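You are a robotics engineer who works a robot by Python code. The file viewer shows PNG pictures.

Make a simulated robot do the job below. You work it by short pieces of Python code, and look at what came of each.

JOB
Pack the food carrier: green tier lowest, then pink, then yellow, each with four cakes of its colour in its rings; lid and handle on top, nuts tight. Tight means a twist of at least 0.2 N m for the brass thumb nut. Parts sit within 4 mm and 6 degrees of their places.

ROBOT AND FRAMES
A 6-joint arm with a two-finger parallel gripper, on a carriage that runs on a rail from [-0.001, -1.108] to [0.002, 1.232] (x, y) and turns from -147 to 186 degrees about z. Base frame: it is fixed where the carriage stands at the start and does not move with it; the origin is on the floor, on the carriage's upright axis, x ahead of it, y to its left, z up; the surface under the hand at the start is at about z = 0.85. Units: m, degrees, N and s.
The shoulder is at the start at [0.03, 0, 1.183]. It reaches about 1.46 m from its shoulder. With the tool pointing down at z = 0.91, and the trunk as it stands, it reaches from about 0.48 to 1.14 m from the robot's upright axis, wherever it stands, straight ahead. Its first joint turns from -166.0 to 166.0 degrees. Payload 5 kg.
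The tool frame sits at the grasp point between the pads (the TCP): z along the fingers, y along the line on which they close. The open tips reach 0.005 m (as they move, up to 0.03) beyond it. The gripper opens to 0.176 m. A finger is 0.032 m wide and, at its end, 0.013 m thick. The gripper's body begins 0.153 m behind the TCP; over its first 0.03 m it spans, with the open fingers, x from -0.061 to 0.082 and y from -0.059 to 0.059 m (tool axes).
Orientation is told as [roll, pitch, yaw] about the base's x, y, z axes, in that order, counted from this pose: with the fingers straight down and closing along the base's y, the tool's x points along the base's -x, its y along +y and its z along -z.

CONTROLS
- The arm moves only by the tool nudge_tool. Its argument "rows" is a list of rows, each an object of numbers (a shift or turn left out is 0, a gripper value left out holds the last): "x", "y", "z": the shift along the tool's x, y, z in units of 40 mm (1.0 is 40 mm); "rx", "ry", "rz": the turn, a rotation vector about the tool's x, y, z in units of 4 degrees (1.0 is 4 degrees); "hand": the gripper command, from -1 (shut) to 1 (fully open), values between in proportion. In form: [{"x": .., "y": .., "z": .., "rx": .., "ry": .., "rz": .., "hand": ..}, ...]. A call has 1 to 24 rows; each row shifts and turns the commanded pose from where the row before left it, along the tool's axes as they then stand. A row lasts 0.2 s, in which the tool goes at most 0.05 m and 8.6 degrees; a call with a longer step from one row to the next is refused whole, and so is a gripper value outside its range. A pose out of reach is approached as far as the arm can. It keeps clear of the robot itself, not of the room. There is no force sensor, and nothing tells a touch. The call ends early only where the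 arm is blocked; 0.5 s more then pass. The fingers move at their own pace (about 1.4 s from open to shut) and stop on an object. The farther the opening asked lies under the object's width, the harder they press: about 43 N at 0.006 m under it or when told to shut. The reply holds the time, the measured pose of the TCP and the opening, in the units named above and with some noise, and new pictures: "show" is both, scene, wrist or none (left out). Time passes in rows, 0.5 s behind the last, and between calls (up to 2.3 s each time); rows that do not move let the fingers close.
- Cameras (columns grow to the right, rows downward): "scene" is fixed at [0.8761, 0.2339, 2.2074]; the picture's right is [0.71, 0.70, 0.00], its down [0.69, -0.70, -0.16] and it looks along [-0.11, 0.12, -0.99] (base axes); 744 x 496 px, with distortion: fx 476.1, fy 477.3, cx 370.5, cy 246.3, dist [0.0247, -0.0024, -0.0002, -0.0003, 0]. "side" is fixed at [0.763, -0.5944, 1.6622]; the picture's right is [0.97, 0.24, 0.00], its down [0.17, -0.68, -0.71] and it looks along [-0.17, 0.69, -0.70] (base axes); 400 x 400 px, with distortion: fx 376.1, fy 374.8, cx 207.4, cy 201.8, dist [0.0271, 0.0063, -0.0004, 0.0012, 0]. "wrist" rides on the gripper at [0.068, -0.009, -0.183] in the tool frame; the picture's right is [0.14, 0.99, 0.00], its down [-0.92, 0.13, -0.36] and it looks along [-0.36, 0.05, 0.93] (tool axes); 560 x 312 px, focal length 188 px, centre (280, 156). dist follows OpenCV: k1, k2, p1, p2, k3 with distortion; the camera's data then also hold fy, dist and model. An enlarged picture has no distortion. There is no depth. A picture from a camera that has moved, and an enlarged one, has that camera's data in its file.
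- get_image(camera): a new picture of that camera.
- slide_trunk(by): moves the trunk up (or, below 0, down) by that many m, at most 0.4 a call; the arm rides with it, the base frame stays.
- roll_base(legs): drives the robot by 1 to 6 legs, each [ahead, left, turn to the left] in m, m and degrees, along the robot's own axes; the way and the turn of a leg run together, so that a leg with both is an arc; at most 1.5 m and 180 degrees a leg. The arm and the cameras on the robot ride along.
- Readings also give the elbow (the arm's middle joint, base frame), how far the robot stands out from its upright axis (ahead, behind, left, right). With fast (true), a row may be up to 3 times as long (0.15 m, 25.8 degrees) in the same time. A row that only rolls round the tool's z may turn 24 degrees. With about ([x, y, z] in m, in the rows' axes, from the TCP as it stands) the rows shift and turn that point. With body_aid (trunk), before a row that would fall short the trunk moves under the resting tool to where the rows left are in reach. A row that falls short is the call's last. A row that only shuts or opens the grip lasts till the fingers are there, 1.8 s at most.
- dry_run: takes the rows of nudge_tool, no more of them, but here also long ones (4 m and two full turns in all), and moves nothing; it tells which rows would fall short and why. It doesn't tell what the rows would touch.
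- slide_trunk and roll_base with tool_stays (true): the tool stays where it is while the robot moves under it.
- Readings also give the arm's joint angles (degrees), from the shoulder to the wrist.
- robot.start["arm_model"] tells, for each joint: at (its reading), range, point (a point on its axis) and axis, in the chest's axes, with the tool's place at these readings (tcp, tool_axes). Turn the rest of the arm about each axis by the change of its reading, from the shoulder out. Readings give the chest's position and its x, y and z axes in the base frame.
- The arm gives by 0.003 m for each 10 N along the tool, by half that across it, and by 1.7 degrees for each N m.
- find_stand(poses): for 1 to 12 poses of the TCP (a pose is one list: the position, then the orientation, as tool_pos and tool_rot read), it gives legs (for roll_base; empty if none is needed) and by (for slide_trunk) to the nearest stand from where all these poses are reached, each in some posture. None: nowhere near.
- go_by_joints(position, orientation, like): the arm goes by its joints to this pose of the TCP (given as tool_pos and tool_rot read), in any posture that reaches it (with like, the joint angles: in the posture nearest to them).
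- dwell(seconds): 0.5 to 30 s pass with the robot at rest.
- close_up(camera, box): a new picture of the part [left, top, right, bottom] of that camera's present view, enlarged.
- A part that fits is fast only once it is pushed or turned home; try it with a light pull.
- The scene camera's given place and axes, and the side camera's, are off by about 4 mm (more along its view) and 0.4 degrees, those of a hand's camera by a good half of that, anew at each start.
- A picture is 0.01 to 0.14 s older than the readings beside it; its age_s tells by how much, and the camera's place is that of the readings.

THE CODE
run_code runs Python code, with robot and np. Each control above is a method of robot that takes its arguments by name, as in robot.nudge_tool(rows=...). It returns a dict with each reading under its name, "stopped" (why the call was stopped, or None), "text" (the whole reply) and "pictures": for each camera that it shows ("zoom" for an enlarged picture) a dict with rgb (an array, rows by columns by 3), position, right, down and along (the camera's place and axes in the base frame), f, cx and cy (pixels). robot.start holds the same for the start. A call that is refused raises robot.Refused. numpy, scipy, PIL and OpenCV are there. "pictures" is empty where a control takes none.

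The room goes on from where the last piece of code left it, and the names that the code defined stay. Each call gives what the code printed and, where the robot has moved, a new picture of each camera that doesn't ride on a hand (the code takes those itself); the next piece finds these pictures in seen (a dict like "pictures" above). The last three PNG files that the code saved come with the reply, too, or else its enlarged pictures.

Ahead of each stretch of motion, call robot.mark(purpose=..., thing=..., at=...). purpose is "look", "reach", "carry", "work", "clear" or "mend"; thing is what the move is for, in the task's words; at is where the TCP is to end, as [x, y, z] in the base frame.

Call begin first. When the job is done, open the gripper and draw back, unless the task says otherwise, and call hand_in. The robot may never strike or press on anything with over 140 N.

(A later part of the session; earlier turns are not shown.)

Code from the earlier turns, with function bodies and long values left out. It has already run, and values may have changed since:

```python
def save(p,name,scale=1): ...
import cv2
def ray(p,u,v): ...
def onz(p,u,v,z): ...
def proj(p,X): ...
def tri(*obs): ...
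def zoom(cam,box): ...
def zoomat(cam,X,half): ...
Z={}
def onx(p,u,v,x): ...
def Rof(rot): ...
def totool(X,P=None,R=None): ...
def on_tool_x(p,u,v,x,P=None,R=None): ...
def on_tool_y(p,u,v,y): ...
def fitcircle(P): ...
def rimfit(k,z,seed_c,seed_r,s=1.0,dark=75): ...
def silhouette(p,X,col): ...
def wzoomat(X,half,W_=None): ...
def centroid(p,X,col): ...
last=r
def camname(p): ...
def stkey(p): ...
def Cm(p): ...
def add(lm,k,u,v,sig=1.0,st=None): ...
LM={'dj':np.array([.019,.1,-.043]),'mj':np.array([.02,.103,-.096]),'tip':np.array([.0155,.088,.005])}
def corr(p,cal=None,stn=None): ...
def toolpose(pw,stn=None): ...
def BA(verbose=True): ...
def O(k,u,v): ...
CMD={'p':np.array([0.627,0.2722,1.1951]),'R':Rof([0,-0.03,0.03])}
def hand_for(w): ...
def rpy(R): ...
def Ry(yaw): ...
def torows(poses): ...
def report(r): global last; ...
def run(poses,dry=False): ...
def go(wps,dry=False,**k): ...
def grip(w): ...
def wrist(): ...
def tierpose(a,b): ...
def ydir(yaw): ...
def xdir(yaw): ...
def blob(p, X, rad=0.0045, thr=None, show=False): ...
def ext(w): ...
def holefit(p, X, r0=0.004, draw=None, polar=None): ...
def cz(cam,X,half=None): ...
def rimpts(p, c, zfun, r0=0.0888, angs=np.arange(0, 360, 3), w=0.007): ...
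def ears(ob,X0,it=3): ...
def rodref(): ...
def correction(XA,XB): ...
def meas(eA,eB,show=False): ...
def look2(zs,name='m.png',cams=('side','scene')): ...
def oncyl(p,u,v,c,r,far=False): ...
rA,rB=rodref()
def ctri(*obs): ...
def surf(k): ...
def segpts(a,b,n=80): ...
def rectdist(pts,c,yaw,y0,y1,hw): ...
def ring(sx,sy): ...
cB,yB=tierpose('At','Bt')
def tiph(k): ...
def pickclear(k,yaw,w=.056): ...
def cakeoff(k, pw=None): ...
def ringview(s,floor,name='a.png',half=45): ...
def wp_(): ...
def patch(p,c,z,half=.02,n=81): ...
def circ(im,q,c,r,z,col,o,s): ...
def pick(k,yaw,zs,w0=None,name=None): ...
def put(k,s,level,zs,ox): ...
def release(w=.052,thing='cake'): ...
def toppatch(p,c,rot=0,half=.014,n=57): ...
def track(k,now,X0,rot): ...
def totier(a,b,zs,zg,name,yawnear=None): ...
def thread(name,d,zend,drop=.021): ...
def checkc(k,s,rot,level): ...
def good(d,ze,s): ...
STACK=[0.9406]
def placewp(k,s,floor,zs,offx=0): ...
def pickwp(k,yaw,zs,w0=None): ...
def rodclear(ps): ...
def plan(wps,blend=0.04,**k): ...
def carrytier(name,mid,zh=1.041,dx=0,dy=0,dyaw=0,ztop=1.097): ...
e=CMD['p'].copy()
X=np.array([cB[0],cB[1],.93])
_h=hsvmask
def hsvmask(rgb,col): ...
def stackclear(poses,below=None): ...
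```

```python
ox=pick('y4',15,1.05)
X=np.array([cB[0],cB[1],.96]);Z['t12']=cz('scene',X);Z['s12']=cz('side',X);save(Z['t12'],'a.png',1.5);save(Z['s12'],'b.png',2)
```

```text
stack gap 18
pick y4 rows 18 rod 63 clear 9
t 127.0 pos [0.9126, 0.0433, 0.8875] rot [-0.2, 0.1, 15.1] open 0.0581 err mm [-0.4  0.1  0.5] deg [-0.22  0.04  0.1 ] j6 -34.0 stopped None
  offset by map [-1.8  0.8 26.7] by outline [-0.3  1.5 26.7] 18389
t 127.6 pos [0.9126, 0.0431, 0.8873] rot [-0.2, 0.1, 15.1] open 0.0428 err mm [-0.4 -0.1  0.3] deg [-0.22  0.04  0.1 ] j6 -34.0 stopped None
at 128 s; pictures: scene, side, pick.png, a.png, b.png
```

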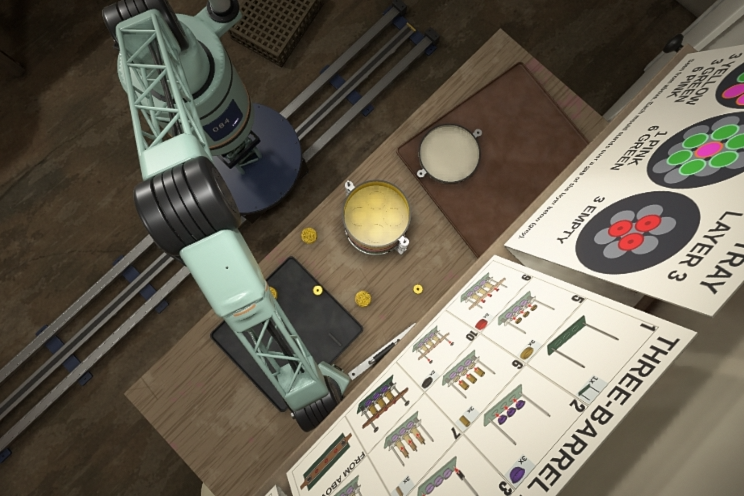

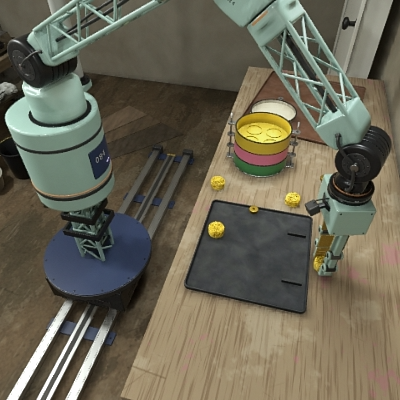

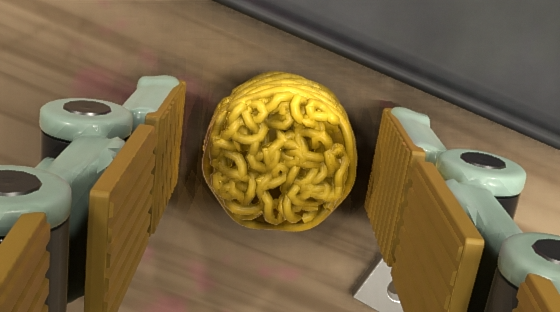

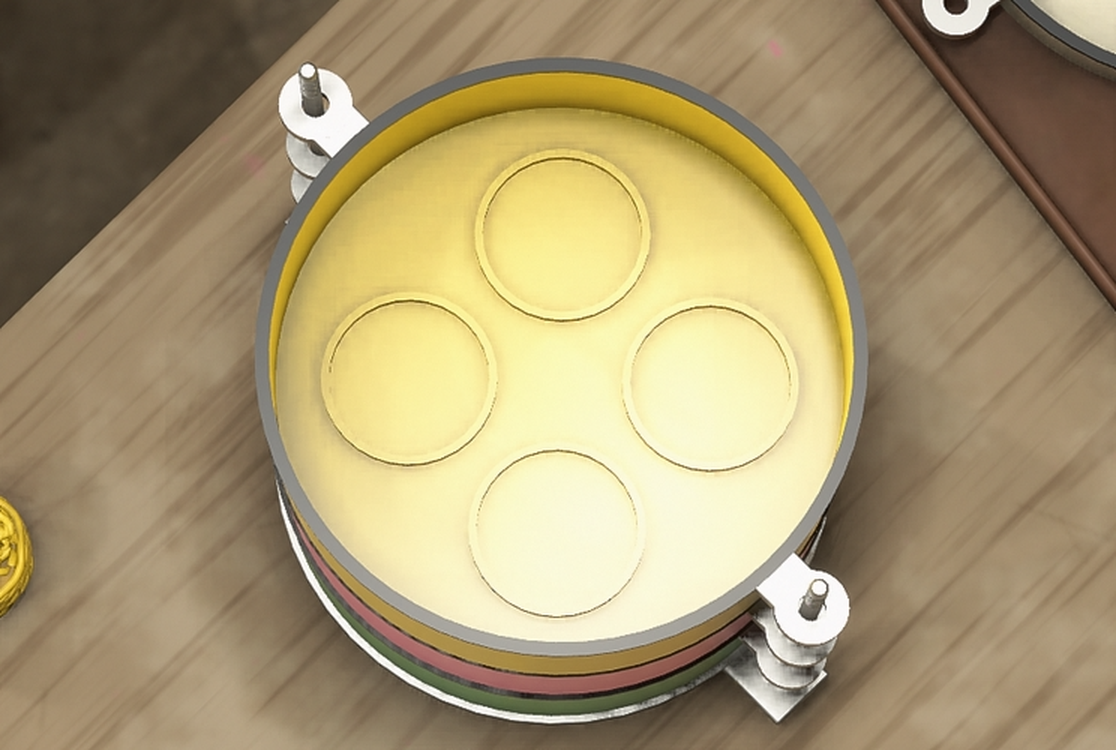

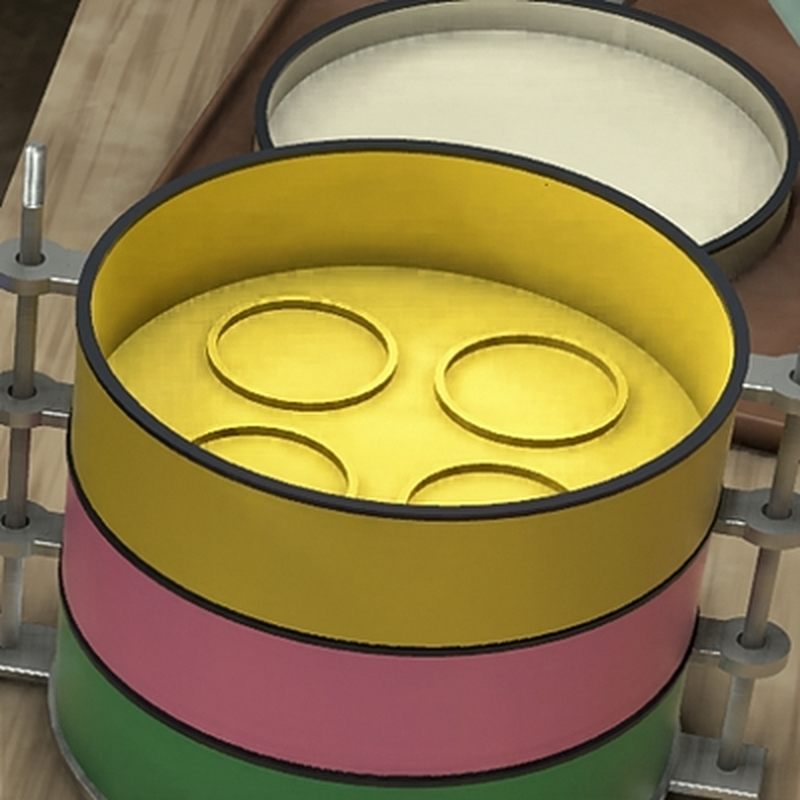

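```python
X,e_=ctri((Z['t12'],563/1.5,235/1.5),(Z['s12'],302/2,351/2));print('ring top',X,e_)
q=corr(Z['t12']);o=[]
for s,(u,v) in {(-1,1):(563,235),(-1,-1):(409,379),(1,1):(710,384),(1,-1):(557,531)}.items():
    o.append((onz(q,u/1.5,v/1.5,X[2])-ring(*s))[:2]);print(s,o[-1]*1000)
RO=np.r_[np.mean(o,0),0];assert abs(X[2]-.948)<.0015
ox=0
d,ze=put('y4',(1,1),2,1.05,ox);print(good(d,ze,(1,1)))
```

```text
ring top [0.6583 0.4805 0.948 ] [0.1, 0.1]
(-1, 1) [0.235 1.087]
(-1, -1) [0.1808 0.9111]
(1, 1) [-0.1345  0.9452]
(1, -1) [0.3339 0.7005]
  stack gap 23
put y4 rows 19 rod 14
t 131.9 pos [0.7235, 0.4789, 0.9854] rot [0.0, 0.0, 43.5] open 0.0428 err mm [ 0.5  0.7 -1.1] deg [0.   0.   0.06] j6 -33.1 stopped None
  cake vs ring [ 0.7 -1.5] z err -0.8 -1.1
  mean offset [ 0.3 -0.6]
True
at 132 s; pictures: scene, side, put.png
```

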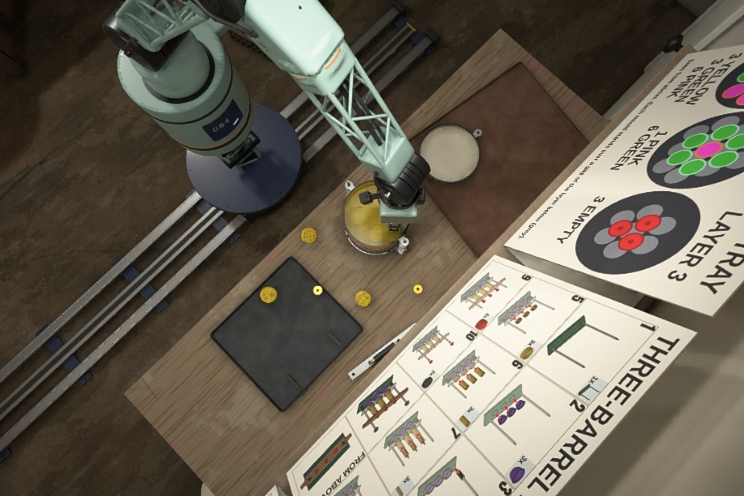

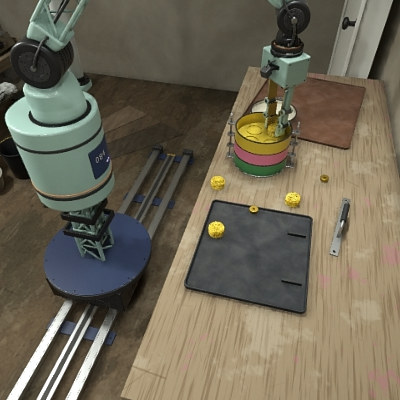

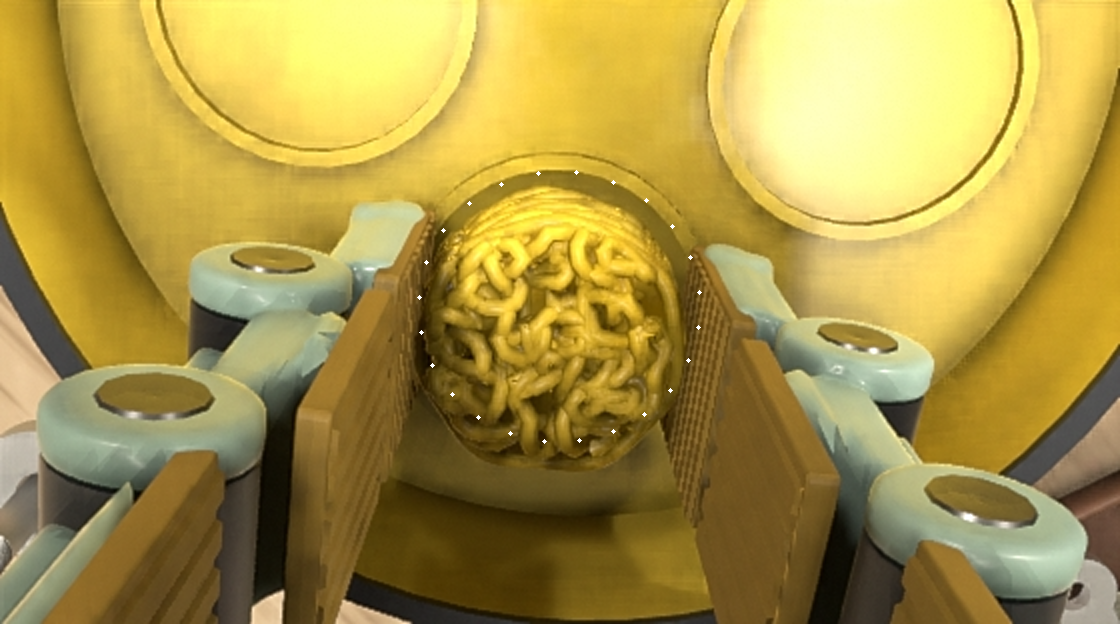

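```python
release(thing='yellow cake')
ox=pick('y3',43.4,1.046)+.0002
d,ze=put('y3',(-1,-1),2,1.05,ox);print(good(d,ze,(-1,-1)))
```

```text
t 132.4 pos [0.7236, 0.4783, 0.9863] rot [0.0, 0.1, 43.5] open 0.0517 err mm [ 0.6  0.1 -0.2] deg [-0.07  0.07  0.06] j6 -33.0 stopped None
  stack gap 20
pick y3 rows 15 rod 14 clear 107
t 135.9 pos [0.6202, 0.0869, 0.8935] rot [0.1, 0.0, 43.5] open 0.0581 err mm [ 0.3  0.3 -1.6] deg [0.07 0.07 0.1 ] j6 -67.9 stopped None
  offset by map [-0.3  1.2 27.5] by outline [-0.3  1.1 27.5] 19302
t 136.8 pos [0.6202, 0.087, 0.8936] rot [0.0, 0.0, 43.5] open 0.0436 err mm [ 0.3  0.4 -1.5] deg [0.  0.  0.1] j6 -67.9 stopped None
  stack gap 21
put y3 rows 16 rod 13
t 140.3 pos [0.6557, 0.4145, 0.9871] rot [0.1, 0.1, 43.5] open 0.0436 err mm [-0.3 -0.3 -1.4] deg [0.   0.14 0.06] j6 -37.7 stopped None
  cake vs ring [-1.3 -0.9] z err 0.2 -1.4
  mean offset [-1.1 -0.7]
True
at 140 s; pictures: scene, side, pick.png, put.png
```

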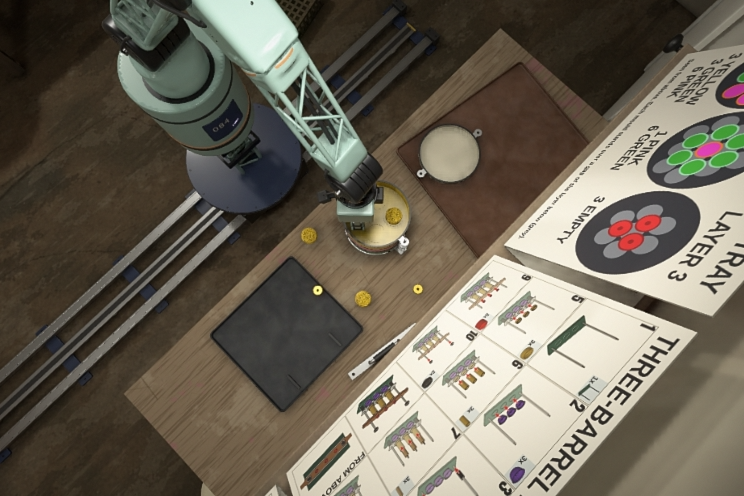

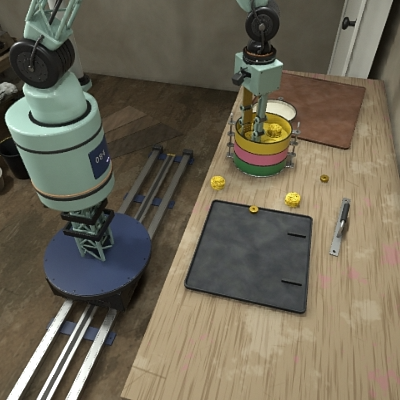

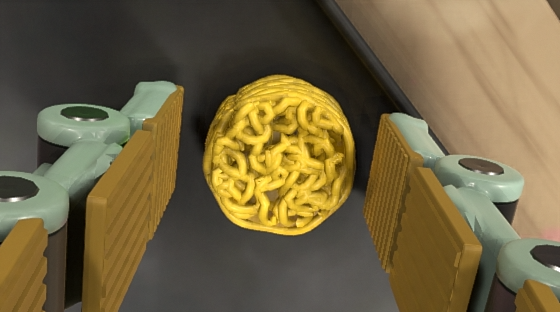

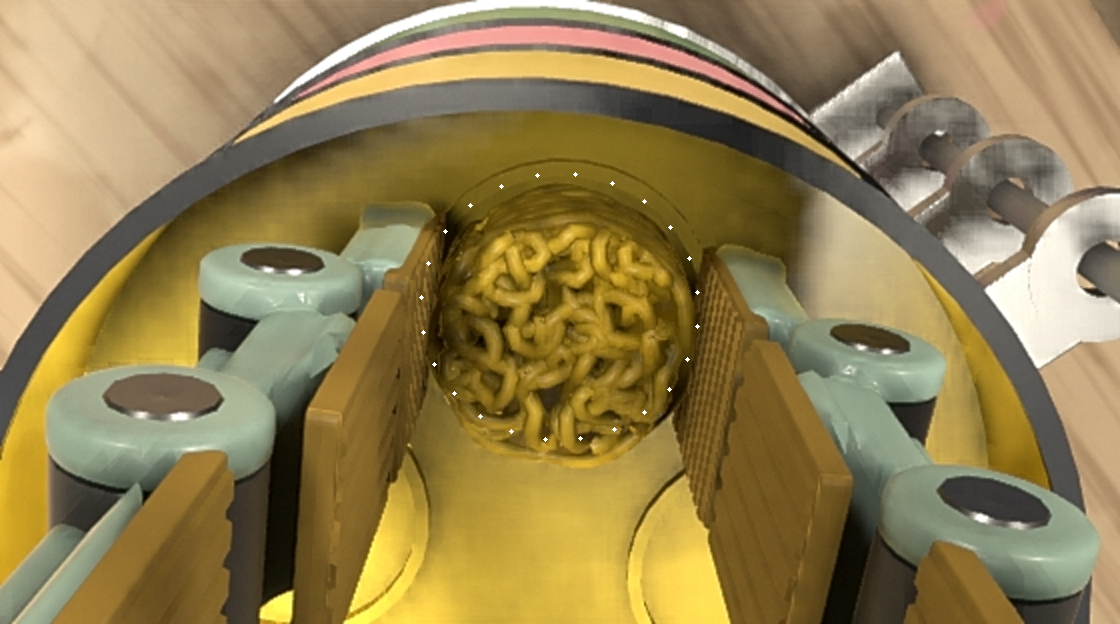

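```python
release(thing='yellow cake')
ox=pick('y2',88,1.046)+.0002
d,ze=put('y2',(-1,1),2,1.05,ox);print(good(d,ze,(-1,1)))
```

```text
t 140.8 pos [0.6563, 0.4148, 0.9864] rot [0.0, 0.0, 43.5] open 0.0517 err mm [ 0.3  0.  -2.1] deg [0.   0.   0.06] j6 -37.7 stopped None
  stack gap 29
pick y2 rows 16 rod 13 clear 38
t 144.4 pos [0.8172, 0.2644, 0.8849] rot [0.1, 0.2, 88.0] open 0.0581 err mm [-0.1 -0.9 -2.1] deg [-0.2   0.11 -0.  ] j6 -93.9 stopped None
  offset by map [ 0.  -0.3 24.8] by outline [-1.9  0.4 24.8] 19439
t 145.7 pos [0.8172, 0.2644, 0.8853] rot [0.0, 0.2, 88.0] open 0.0428 err mm [-0.1 -0.9 -1.7] deg [-0.2   0.01  0.  ] j6 -93.9 stopped None
  stack gap 28
put y2 rows 21 rod 14
t 150.4 pos [0.6587, 0.4789, 0.9859] rot [0.2, 0.0, 133.5] open 0.0428 err mm [ 0.4 -0.6 -0.6] deg [-0.14  0.15  0.06] j6 -121.6 stopped None
  cake vs ring [-0.5 -1.3] z err -0.1 -0.6
  mean offset [-0.4 -1.1]
True
at 150 s; pictures: scene, side, pick.png, put.png
```

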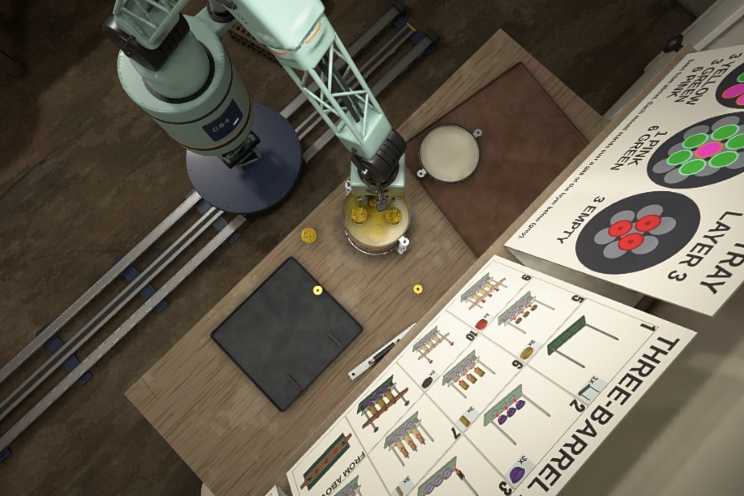

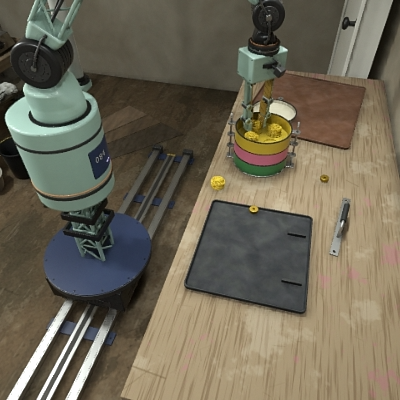

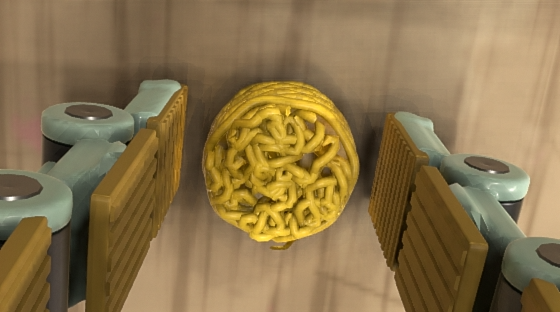

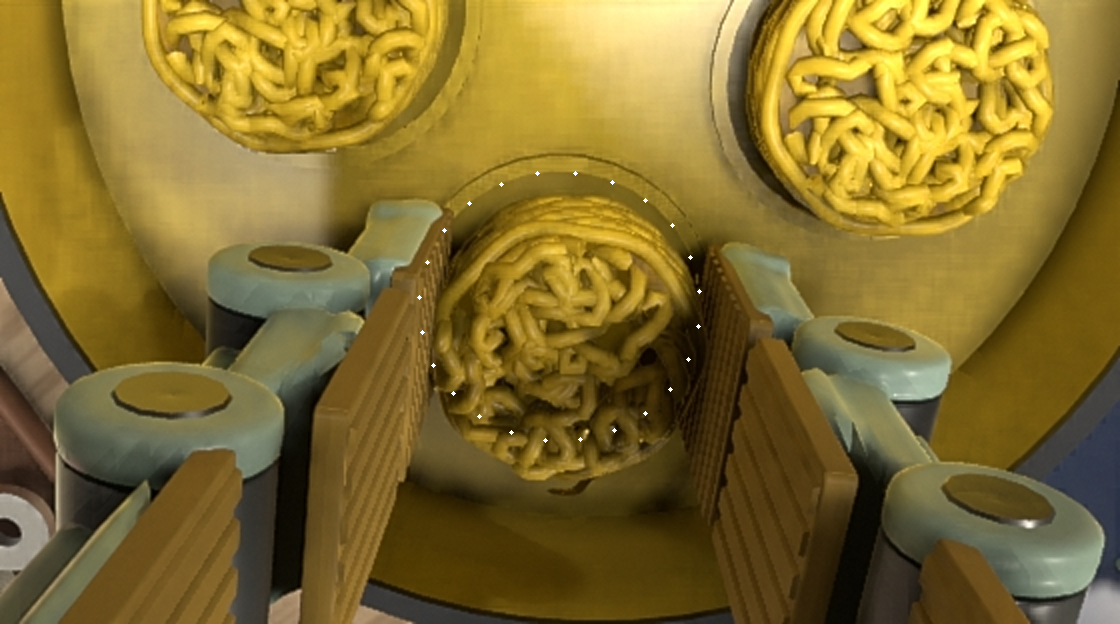

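```python
release(thing='yellow cake')
ox=pick('y1',128,1.046)
d,ze=put('y1',(1,-1),2,1.05,ox);print(good(d,ze,(1,-1)))
```

```text
t 150.9 pos [0.6587, 0.4788, 0.9858] rot [0.3, 0.0, 133.5] open 0.0523 err mm [ 0.4 -0.7 -0.7] deg [-0.21  0.22  0.06] j6 -121.6 stopped None
  stack gap 28
pick y1 rows 14 rod 14 clear 46
t 154.2 pos [0.5796, 0.2838, 0.8876] rot [0.1, 0.1, 128.0] open 0.0581 err mm [ 0.7 -0.4  0.6] deg [-0.14  0.02 -0.  ] j6 -134.0 stopped None
  offset by map [-1.6  0.  25.3] by outline [-1.5 -0.4 25.3] 18715
t 155.1 pos [0.5794, 0.2838, 0.8877] rot [0.1, 0.1, 128.0] open 0.0431 err mm [ 0.5 -0.4  0.7] deg [-0.14  0.02 -0.  ] j6 -133.9 stopped None
  stack gap 27
put y1 rows 16 rod 13
t 158.8 pos [0.7236, 0.4121, 0.9849] rot [-0.1, 0.1, 133.7] open 0.0431 err mm [ 1.3  0.2 -1.6] deg [-0.   -0.14  0.26] j6 -128.7 stopped None
  cake vs ring [-0.1 -0.3] z err 0.2 -1.6
  mean offset [ 0.4 -0.2]
True
at 159 s; pictures: scene, side, pick.png, put.png
```

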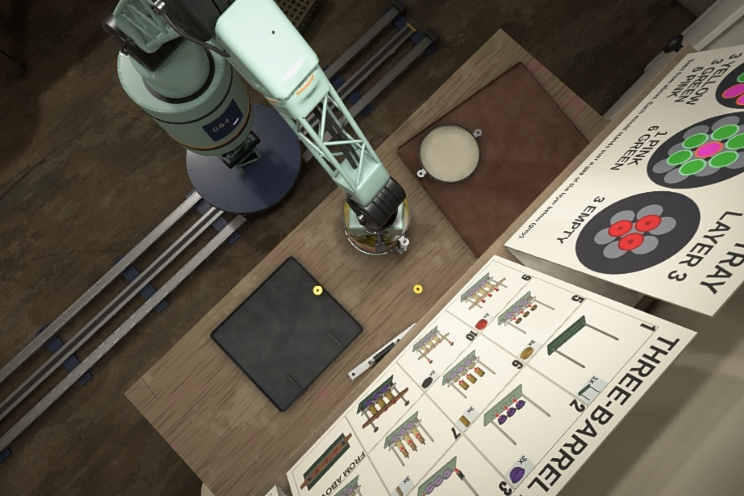

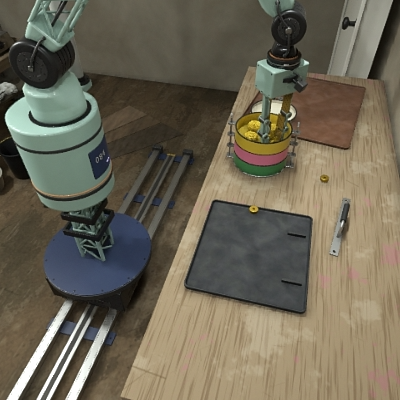

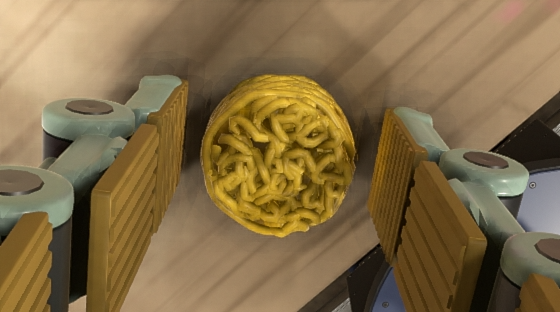

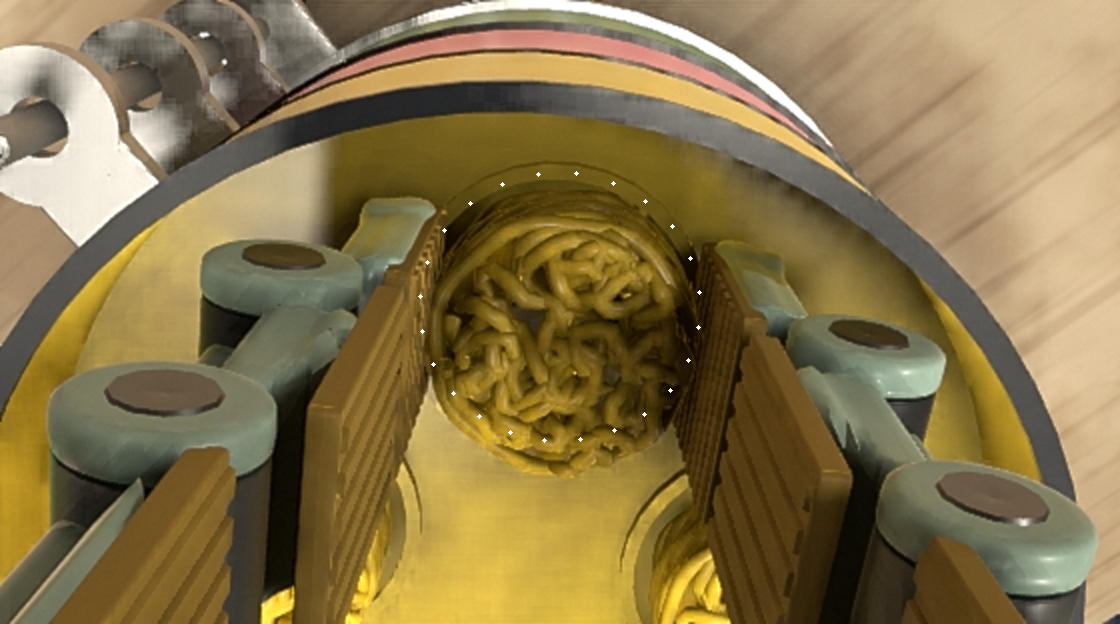

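```python
q=corr(Z['t_lid']);cL,yL=tierpose('Ln','Lf')
print('tray corner',ctri(O('t_lid',63,345),O('s_rodA',463,222)))
for u,v in[(90,315),(300,160),(520,8)]:
    X=onz(q,u/1.5,v/1.5,.860);print(X,(X-cL)@ydir(yL),(X-cL)@xdir(yL))
p=cz('side',cL);save(p,'a.png',2)
```

```text
tray corner (array([0.5799, 0.6465, 0.8639]), [1.3, 1.3])
[0.5795 0.6613 0.86  ] 0.10422376160191087 -0.1036182279696366
[0.5917 0.7491 0.86  ] 0.10615100516579994 -0.015040370310635952
[0.6072 0.8394 0.86  ] 0.10528393531453291 0.07665231372900314
at 159 s; pictures: a.png
```

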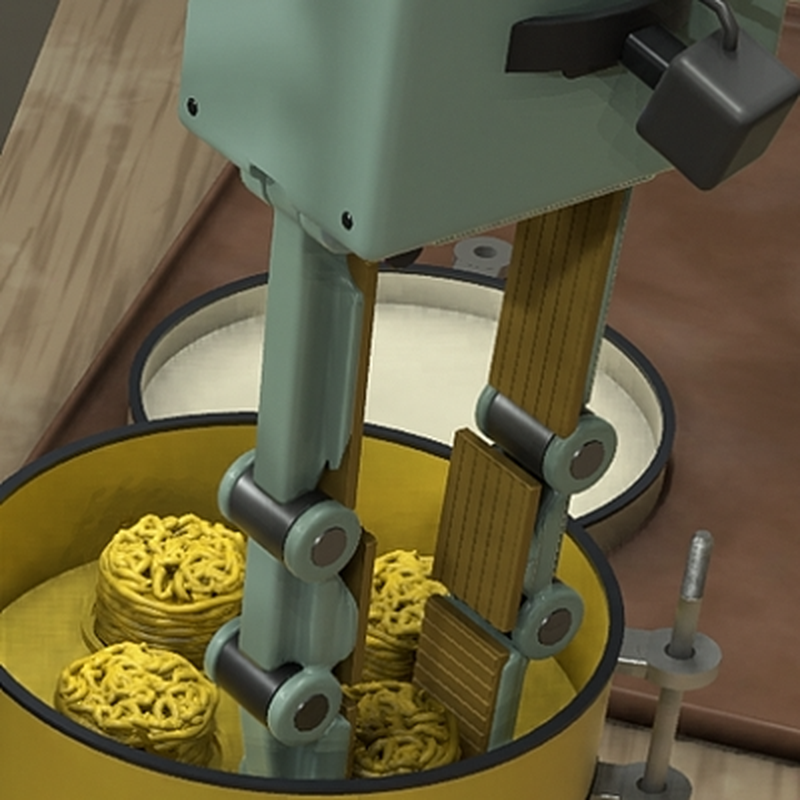

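```python
release(thing='yellow cake')
g=cL+.088*ydir(yL)+[0,-.0005,0];g[2]=.8917;p=CMD['p'];y0=rpy(CMD['R'])[2]
wp=[([p[0],p[1],1.047],None,.03),([.685,.60,1.047],y0+.4*(yL-y0),.048,.016),(g+[0,0,.06],yL,.048),(g+[0,0,.015],yL,.02),(g,yL,.01)]
ps=plan(wp,blend=[.025,.05,.03]);print('rows',len(ps),'rod',rodclear(ps))
robot.mark(purpose='reach',thing='lid',at=g.tolist());run(ps)
pw=wrist();save(pw,'a.png',2);tp,tR=wp_()
h=holefit(cz('wrist',LM['Ln']),LM['Ln']);print('ear in tool',tR.T@(h[1]-tp),h[2:],'far',tR.T@(LM['Lf']-tp))
for k,s,rot in[('y4',(1,1),28.4),('y3',(-1,-1),0),('y2',(-1,1),45.5),('y1',(1,-1),5.6)]:now=checkc(k,s,rot,2)
save(now[0],'b.png',1.5);save(now[1],'c.png',2);print('rods',proj(corr(now[0]),[rA,rB])*1.5)
```

```text
t 159.3 pos [0.7236, 0.4122, 0.9849] rot [-0.1, 0.1, 133.7] open 0.0518 err mm [ 1.3  0.3 -1.6] deg [-0.   -0.14  0.26] j6 -128.7 stopped None
  stack gap 26
rows 17 rod 13
t 163.1 pos [0.6133, 0.7604, 0.8908] rot [0.1, 0.1, 81.0] open 0.0159 err mm [ 1.3 -0.1 -0.9] deg [-0.08  0.11  0.18] j6 -45.5 stopped None
  cam-based tcp [0.6125 0.7598 0.8922] [ 0.13  0.04 80.94] err [ 0.5 -0.8  0.5]
ear in tool [ 0.1048 -0.0872  0.0213] (np.float64(0.004133234284060262), 1.0) far [-0.107  -0.0876  0.0211]
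check y4 [0.5 0.9] z over expected -0.3 [0.5, 0.5] [np.float64(0.92), np.float64(0.83)]
check y3 [-0.4 -0.1] z over expected 0.4 [0.0, 0.0] [np.float64(0.94), np.float64(0.86)]
check y2 [-0.1 -0.3] z over expected 0.7 [1.2, 1.2] [np.float64(0.91), np.float64(0.78)]
check y1 [ 0.7 -1.4] z over expected -1.1 [0.3, 0.3] [np.float64(0.91), np.float64(0.85)]
rods [[307.5058  72.3755]
 [818.1476 588.8396]]
at 163 s; pictures: scene, side, a.png, b.png, c.png
```

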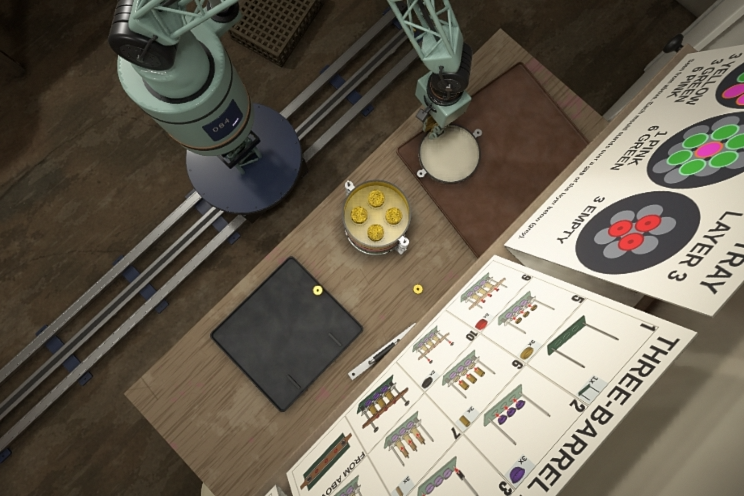

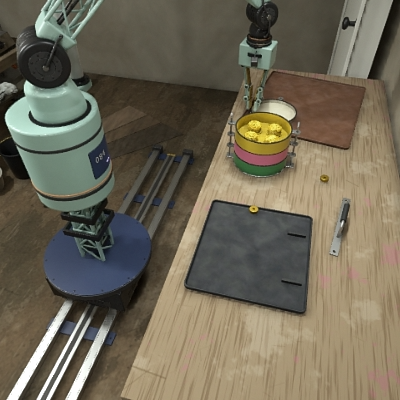

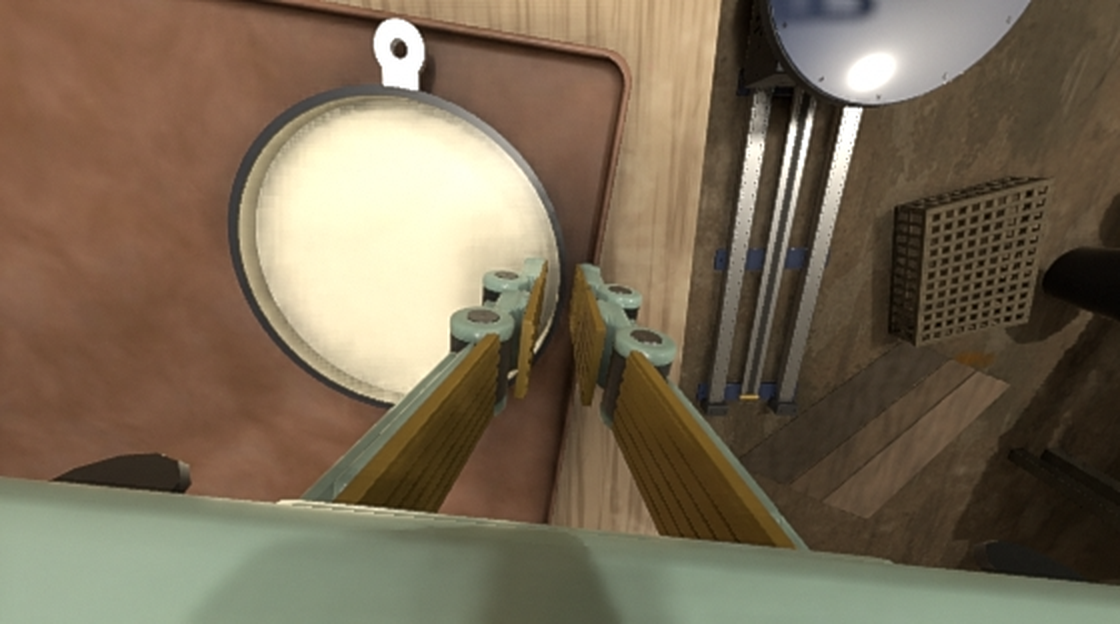

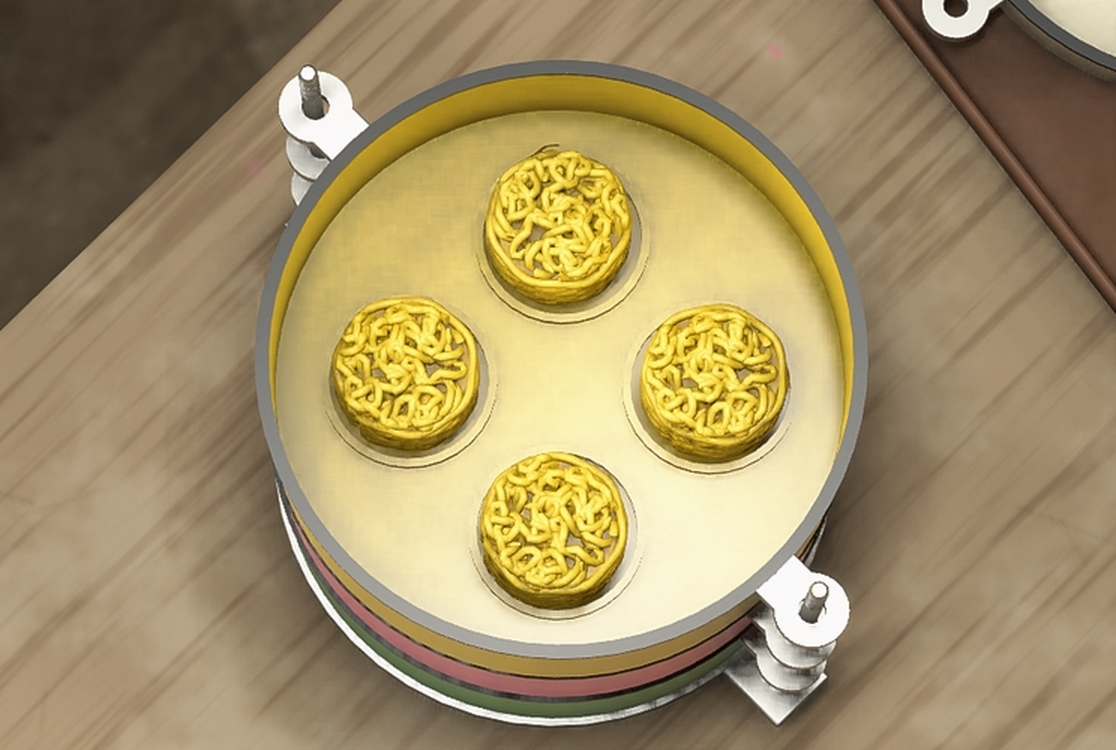

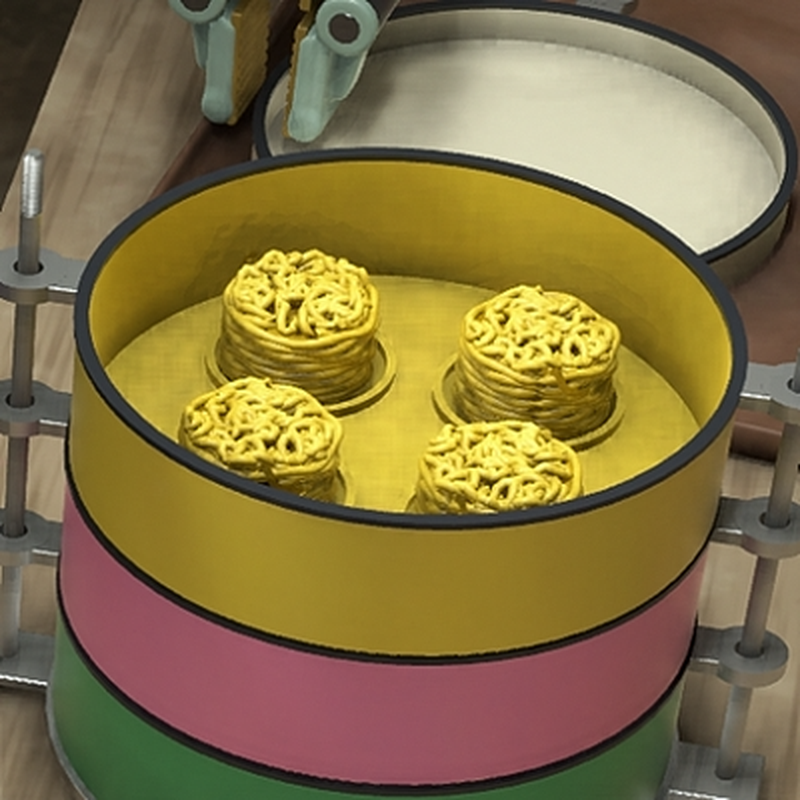

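```python
r=grip(0);assert .004<r['opening']<.008
pw=wrist();tp,tR=toolpose(pw);Z['wL0']=cz('wrist',LM['Ln']);h=holefit(Z['wL0'],LM['Ln']);EL=tR.T@(h[1]-tp);print('ear in tool',EL,h[2:]);WL0=pw
save(cz('side',CMD['p']-[0,0,.02]),'a.png',2)
t=cB+.088*ydir(yB)+[-.0012,.0017,0];t[2]=1.0223+.0145+.0205;y0=rpy(CMD['R'])[2];yt=yB+.25
wp=[(CMD['p']+[0,0,.10],None,.025),([.655,.67,1.097],yt+.45*(y0-yt),.035),([t[0],t[1],1.10],yt,.03),(t,yt,.014)]
ps=plan(wp,blend=[.05,.06,.02],acc=.009);print(len(ps))
for p,R,_ in ps:
    c=p+R@[0,-.088,0];print(p.round(3),rpy(R)[2].round(),'gap to stack',round(np.linalg.norm((c-cB)[:2])-.182,3),'bottom',round(p[2]-.037,3),'rod',[round(np.linalg.norm((c-x)[:2])-.094,3) for x in(rA,rB)])
```

```text
t 163.8 pos [0.6133, 0.7606, 0.8907] rot [0.1, 0.1, 81.1] open 0.0056 err mm [ 1.3  0.1 -1. ] deg [-0.08  0.11  0.28] j6 -45.7 stopped None
ear in tool [ 0.106  -0.0869  0.0211] (np.float64(0.004142815855927759), 1.0)
20
[0.612 0.761 0.896] 81.0 gap to stack 0.119 bottom 0.859 rod [np.float64(0.225), np.float64(0.224)]
[0.612 0.761 0.91 ] 81.0 gap to stack 0.119 bottom 0.873 rod [np.float64(0.225), np.float64(0.224)]
[0.612 0.761 0.932] 81.0 gap to stack 0.119 bottom 0.895 rod [np.float64(0.225), np.float64(0.224)]
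[0.612 0.76  0.956] 81.0 gap to stack 0.118 bottom 0.919 rod [np.float64(0.224), np.float64(0.223)]
[0.615 0.755 0.981] 81.0 gap to stack 0.113 bottom 0.944 rod [np.float64(0.221), np.float64(0.218)]
[0.618 0.748 1.   ] 76.0 gap to stack 0.099 bottom 0.963 rod [np.float64(0.209), np.float64(0.204)]
[0.624 0.735 1.021] 68.0 gap to stack 0.075 bottom 0.984 rod [np.float64(0.188), np.float64(0.181)]
[0.632 0.719 1.04 ] 60.0 gap to stack 0.048 bottom 1.003 rod [np.float64(0.164), np.float64(0.154)]
[0.639 0.703 1.059] 52.0 gap to stack 0.022 bottom 1.022 rod [np.float64(0.142), np.float64(0.129)]
[0.647 0.685 1.074] 44.0 gap to stack -0.005 bottom 1.037 rod [np.float64(0.119), np.float64(0.105)]
[0.654 0.665 1.086] 36.0 gap to stack -0.033 bottom 1.049 rod [np.float64(0.095), np.float64(0.081)]
[0.663 0.64  1.095] 28.0 gap to stack -0.065 bottom 1.058 rod [np.float64(0.071), np.float64(0.056)]
[0.671 0.612 1.098] 20.0 gap to stack -0.098 bottom 1.061 rod [np.float64(0.047), np.float64(0.034)]
[0.678 0.583 1.099] 12.0 gap to stack -0.131 bottom 1.062 rod [np.float64(0.028), np.float64(0.019)]
[0.685 0.56  1.099] 5.0 gap to stack -0.156 bottom 1.062 rod [np.float64(0.017), np.float64(0.013)]
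[0.689 0.544 1.097] 0.0 gap to stack -0.172 bottom 1.06 rod [np.float64(0.012), np.float64(0.013)]
[0.691 0.537 1.088] -1.0 gap to stack -0.179 bottom 1.051 rod [np.float64(0.011), np.float64(0.013)]
[0.691 0.536 1.074] -1.0 gap to stack -0.18 bottom 1.037 rod [np.float64(0.011), np.float64(0.013)]
[0.691 0.536 1.062] -1.0 gap to stack -0.18 bottom 1.025 rod [np.float64(0.011), np.float64(0.013)]
[0.691 0.536 1.057] -1.0 gap to stack -0.18 bottom 1.02 rod [np.float64(0.011), np.float64(0.013)]
at 164 s; pictures: scene, side, a.png
```

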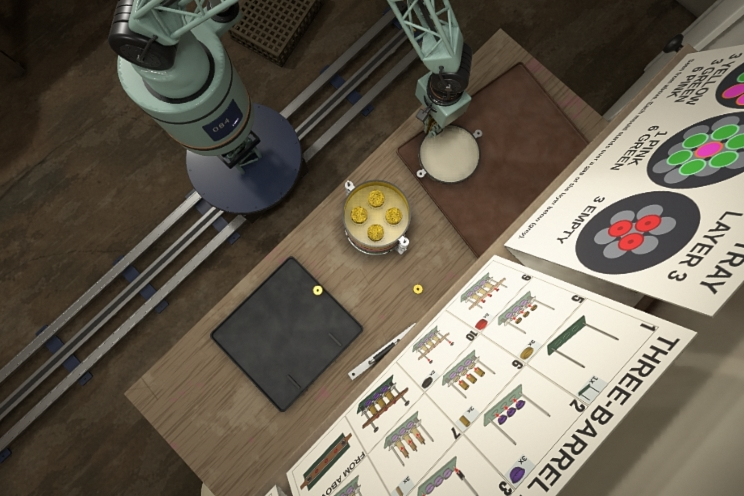

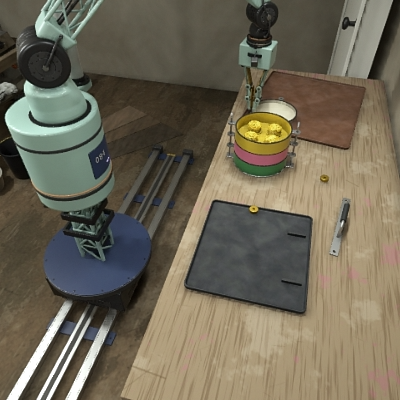

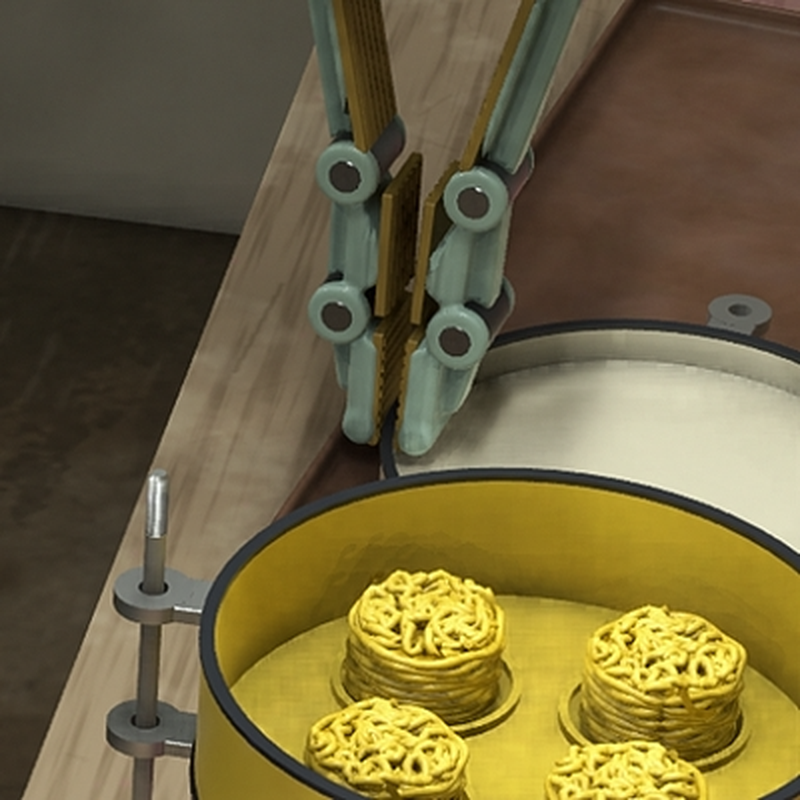

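```python
p=CMD['p']+[0,0,.035]
robot.mark(purpose='carry',thing='lid',at=p.tolist())
go([(p,None,.015)],acc=.008)
pw=wrist();save(pw,'a.png',2);tp,tR=toolpose(pw)
eA=tp+tR@EL;eB=tp+tR@(EL*[-1,1,1])
pa=cz('wrist',eA);h=holefit(pa,eA);print('ear (if level)',tR.T@(h[1]-tp),h[2:])
def rimx(p):
    # farthest-left rim edge in the wrist picture
    g=np.asarray(p['rgb']).astype(float);return g
save({'rgb':np.vstack([np.asarray(WL0['rgb'])[:230,90:310],np.asarray(pw['rgb'])[:230,90:310]]).transpose(1,0,2)},'b.png',3)
```

```text
t 165.2 pos [0.6133, 0.7604, 0.9259] rot [0.3, 0.2, 80.9] open 0.0056 err mm [ 1.3 -0.1 -0.8] deg [-0.15  0.33  0.08] j6 -45.9 stopped None
ear (if level) [ 0.1058 -0.0862  0.0211] (np.float64(0.004103860852554511), 1.0)
at 165 s; pictures: scene, side, a.png, b.png
```

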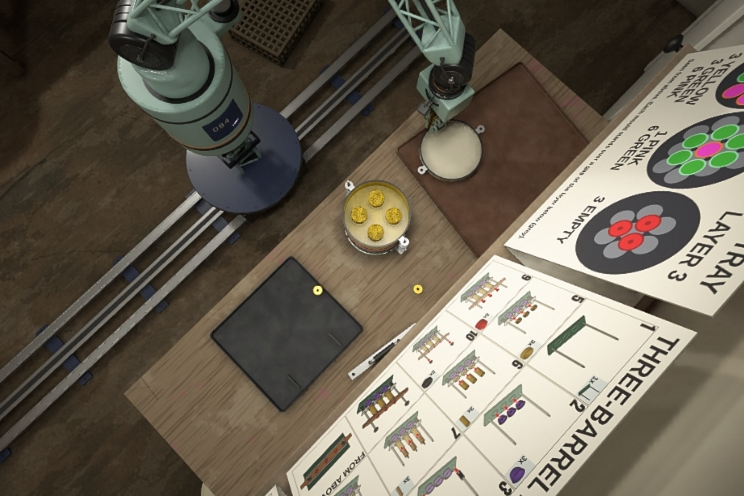

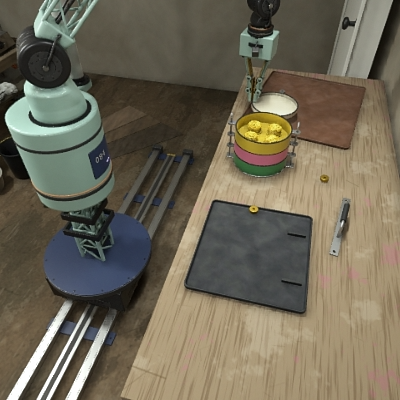

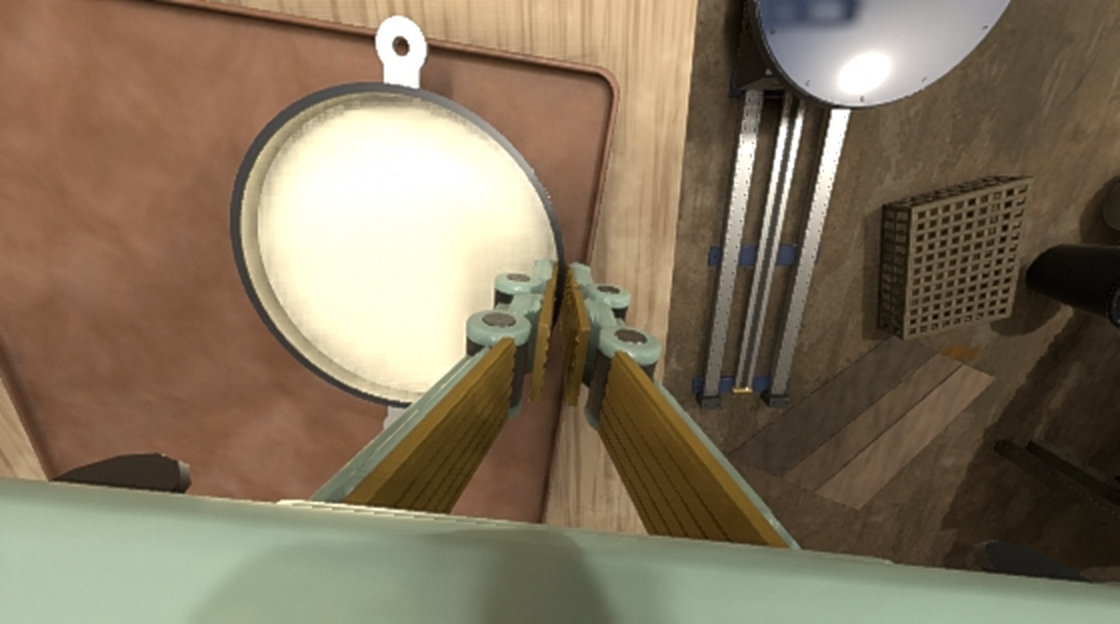

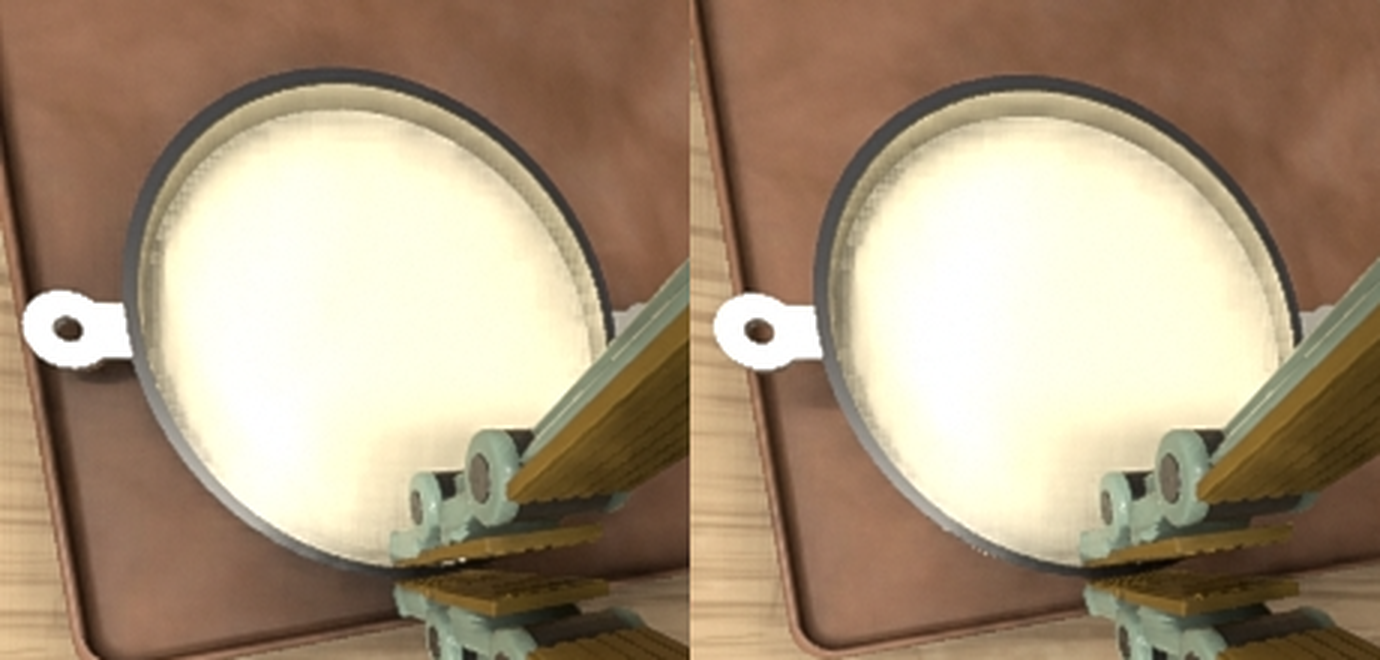

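```python
t=cB+.088*ydir(yB)+[-.0012,.0014,0];t[2]=1.0223+.014+.021;y0=rpy(CMD['R'])[2];yt=yB+.25
RL=Rof([-1.2,0,yt])
wp=[(CMD['p']+[0,0,.06],None,.025),([.655,.67,1.092],yt+.45*(y0-yt),.035),([t[0],t[1],1.092],RL,.03),(t,RL,.014)]
ps=plan(wp,blend=[.04,.06,.02],acc=.009);print(len(ps))
robot.mark(purpose='carry',thing='lid',at=t.tolist());run(ps)
a,b=meas(rA+[0,0,.0125],rB+[0,0,.013],True)
```

```text
18
t 169.1 pos [0.692, 0.5343, 1.0562] rot [-0.9, -0.2, -1.2] open 0.0056 err mm [ 0.9 -1.  -1.1] deg [ 0.3  -0.21  0.11] j6 18.6 stopped None
A off mm [ 0.91  1.33 13.47] ([0.0, 0.0], [(np.float64(4.13), 0.8333333333333334), (np.float64(4.13), 0.9)])
B off mm [ 0.99 -1.08 14.32] ([0.1, 0.1], [(np.float64(4.15), 0.7833333333333333), (np.float64(4.17), 0.85)])
at 169 s; pictures: scene, side, m.png
```

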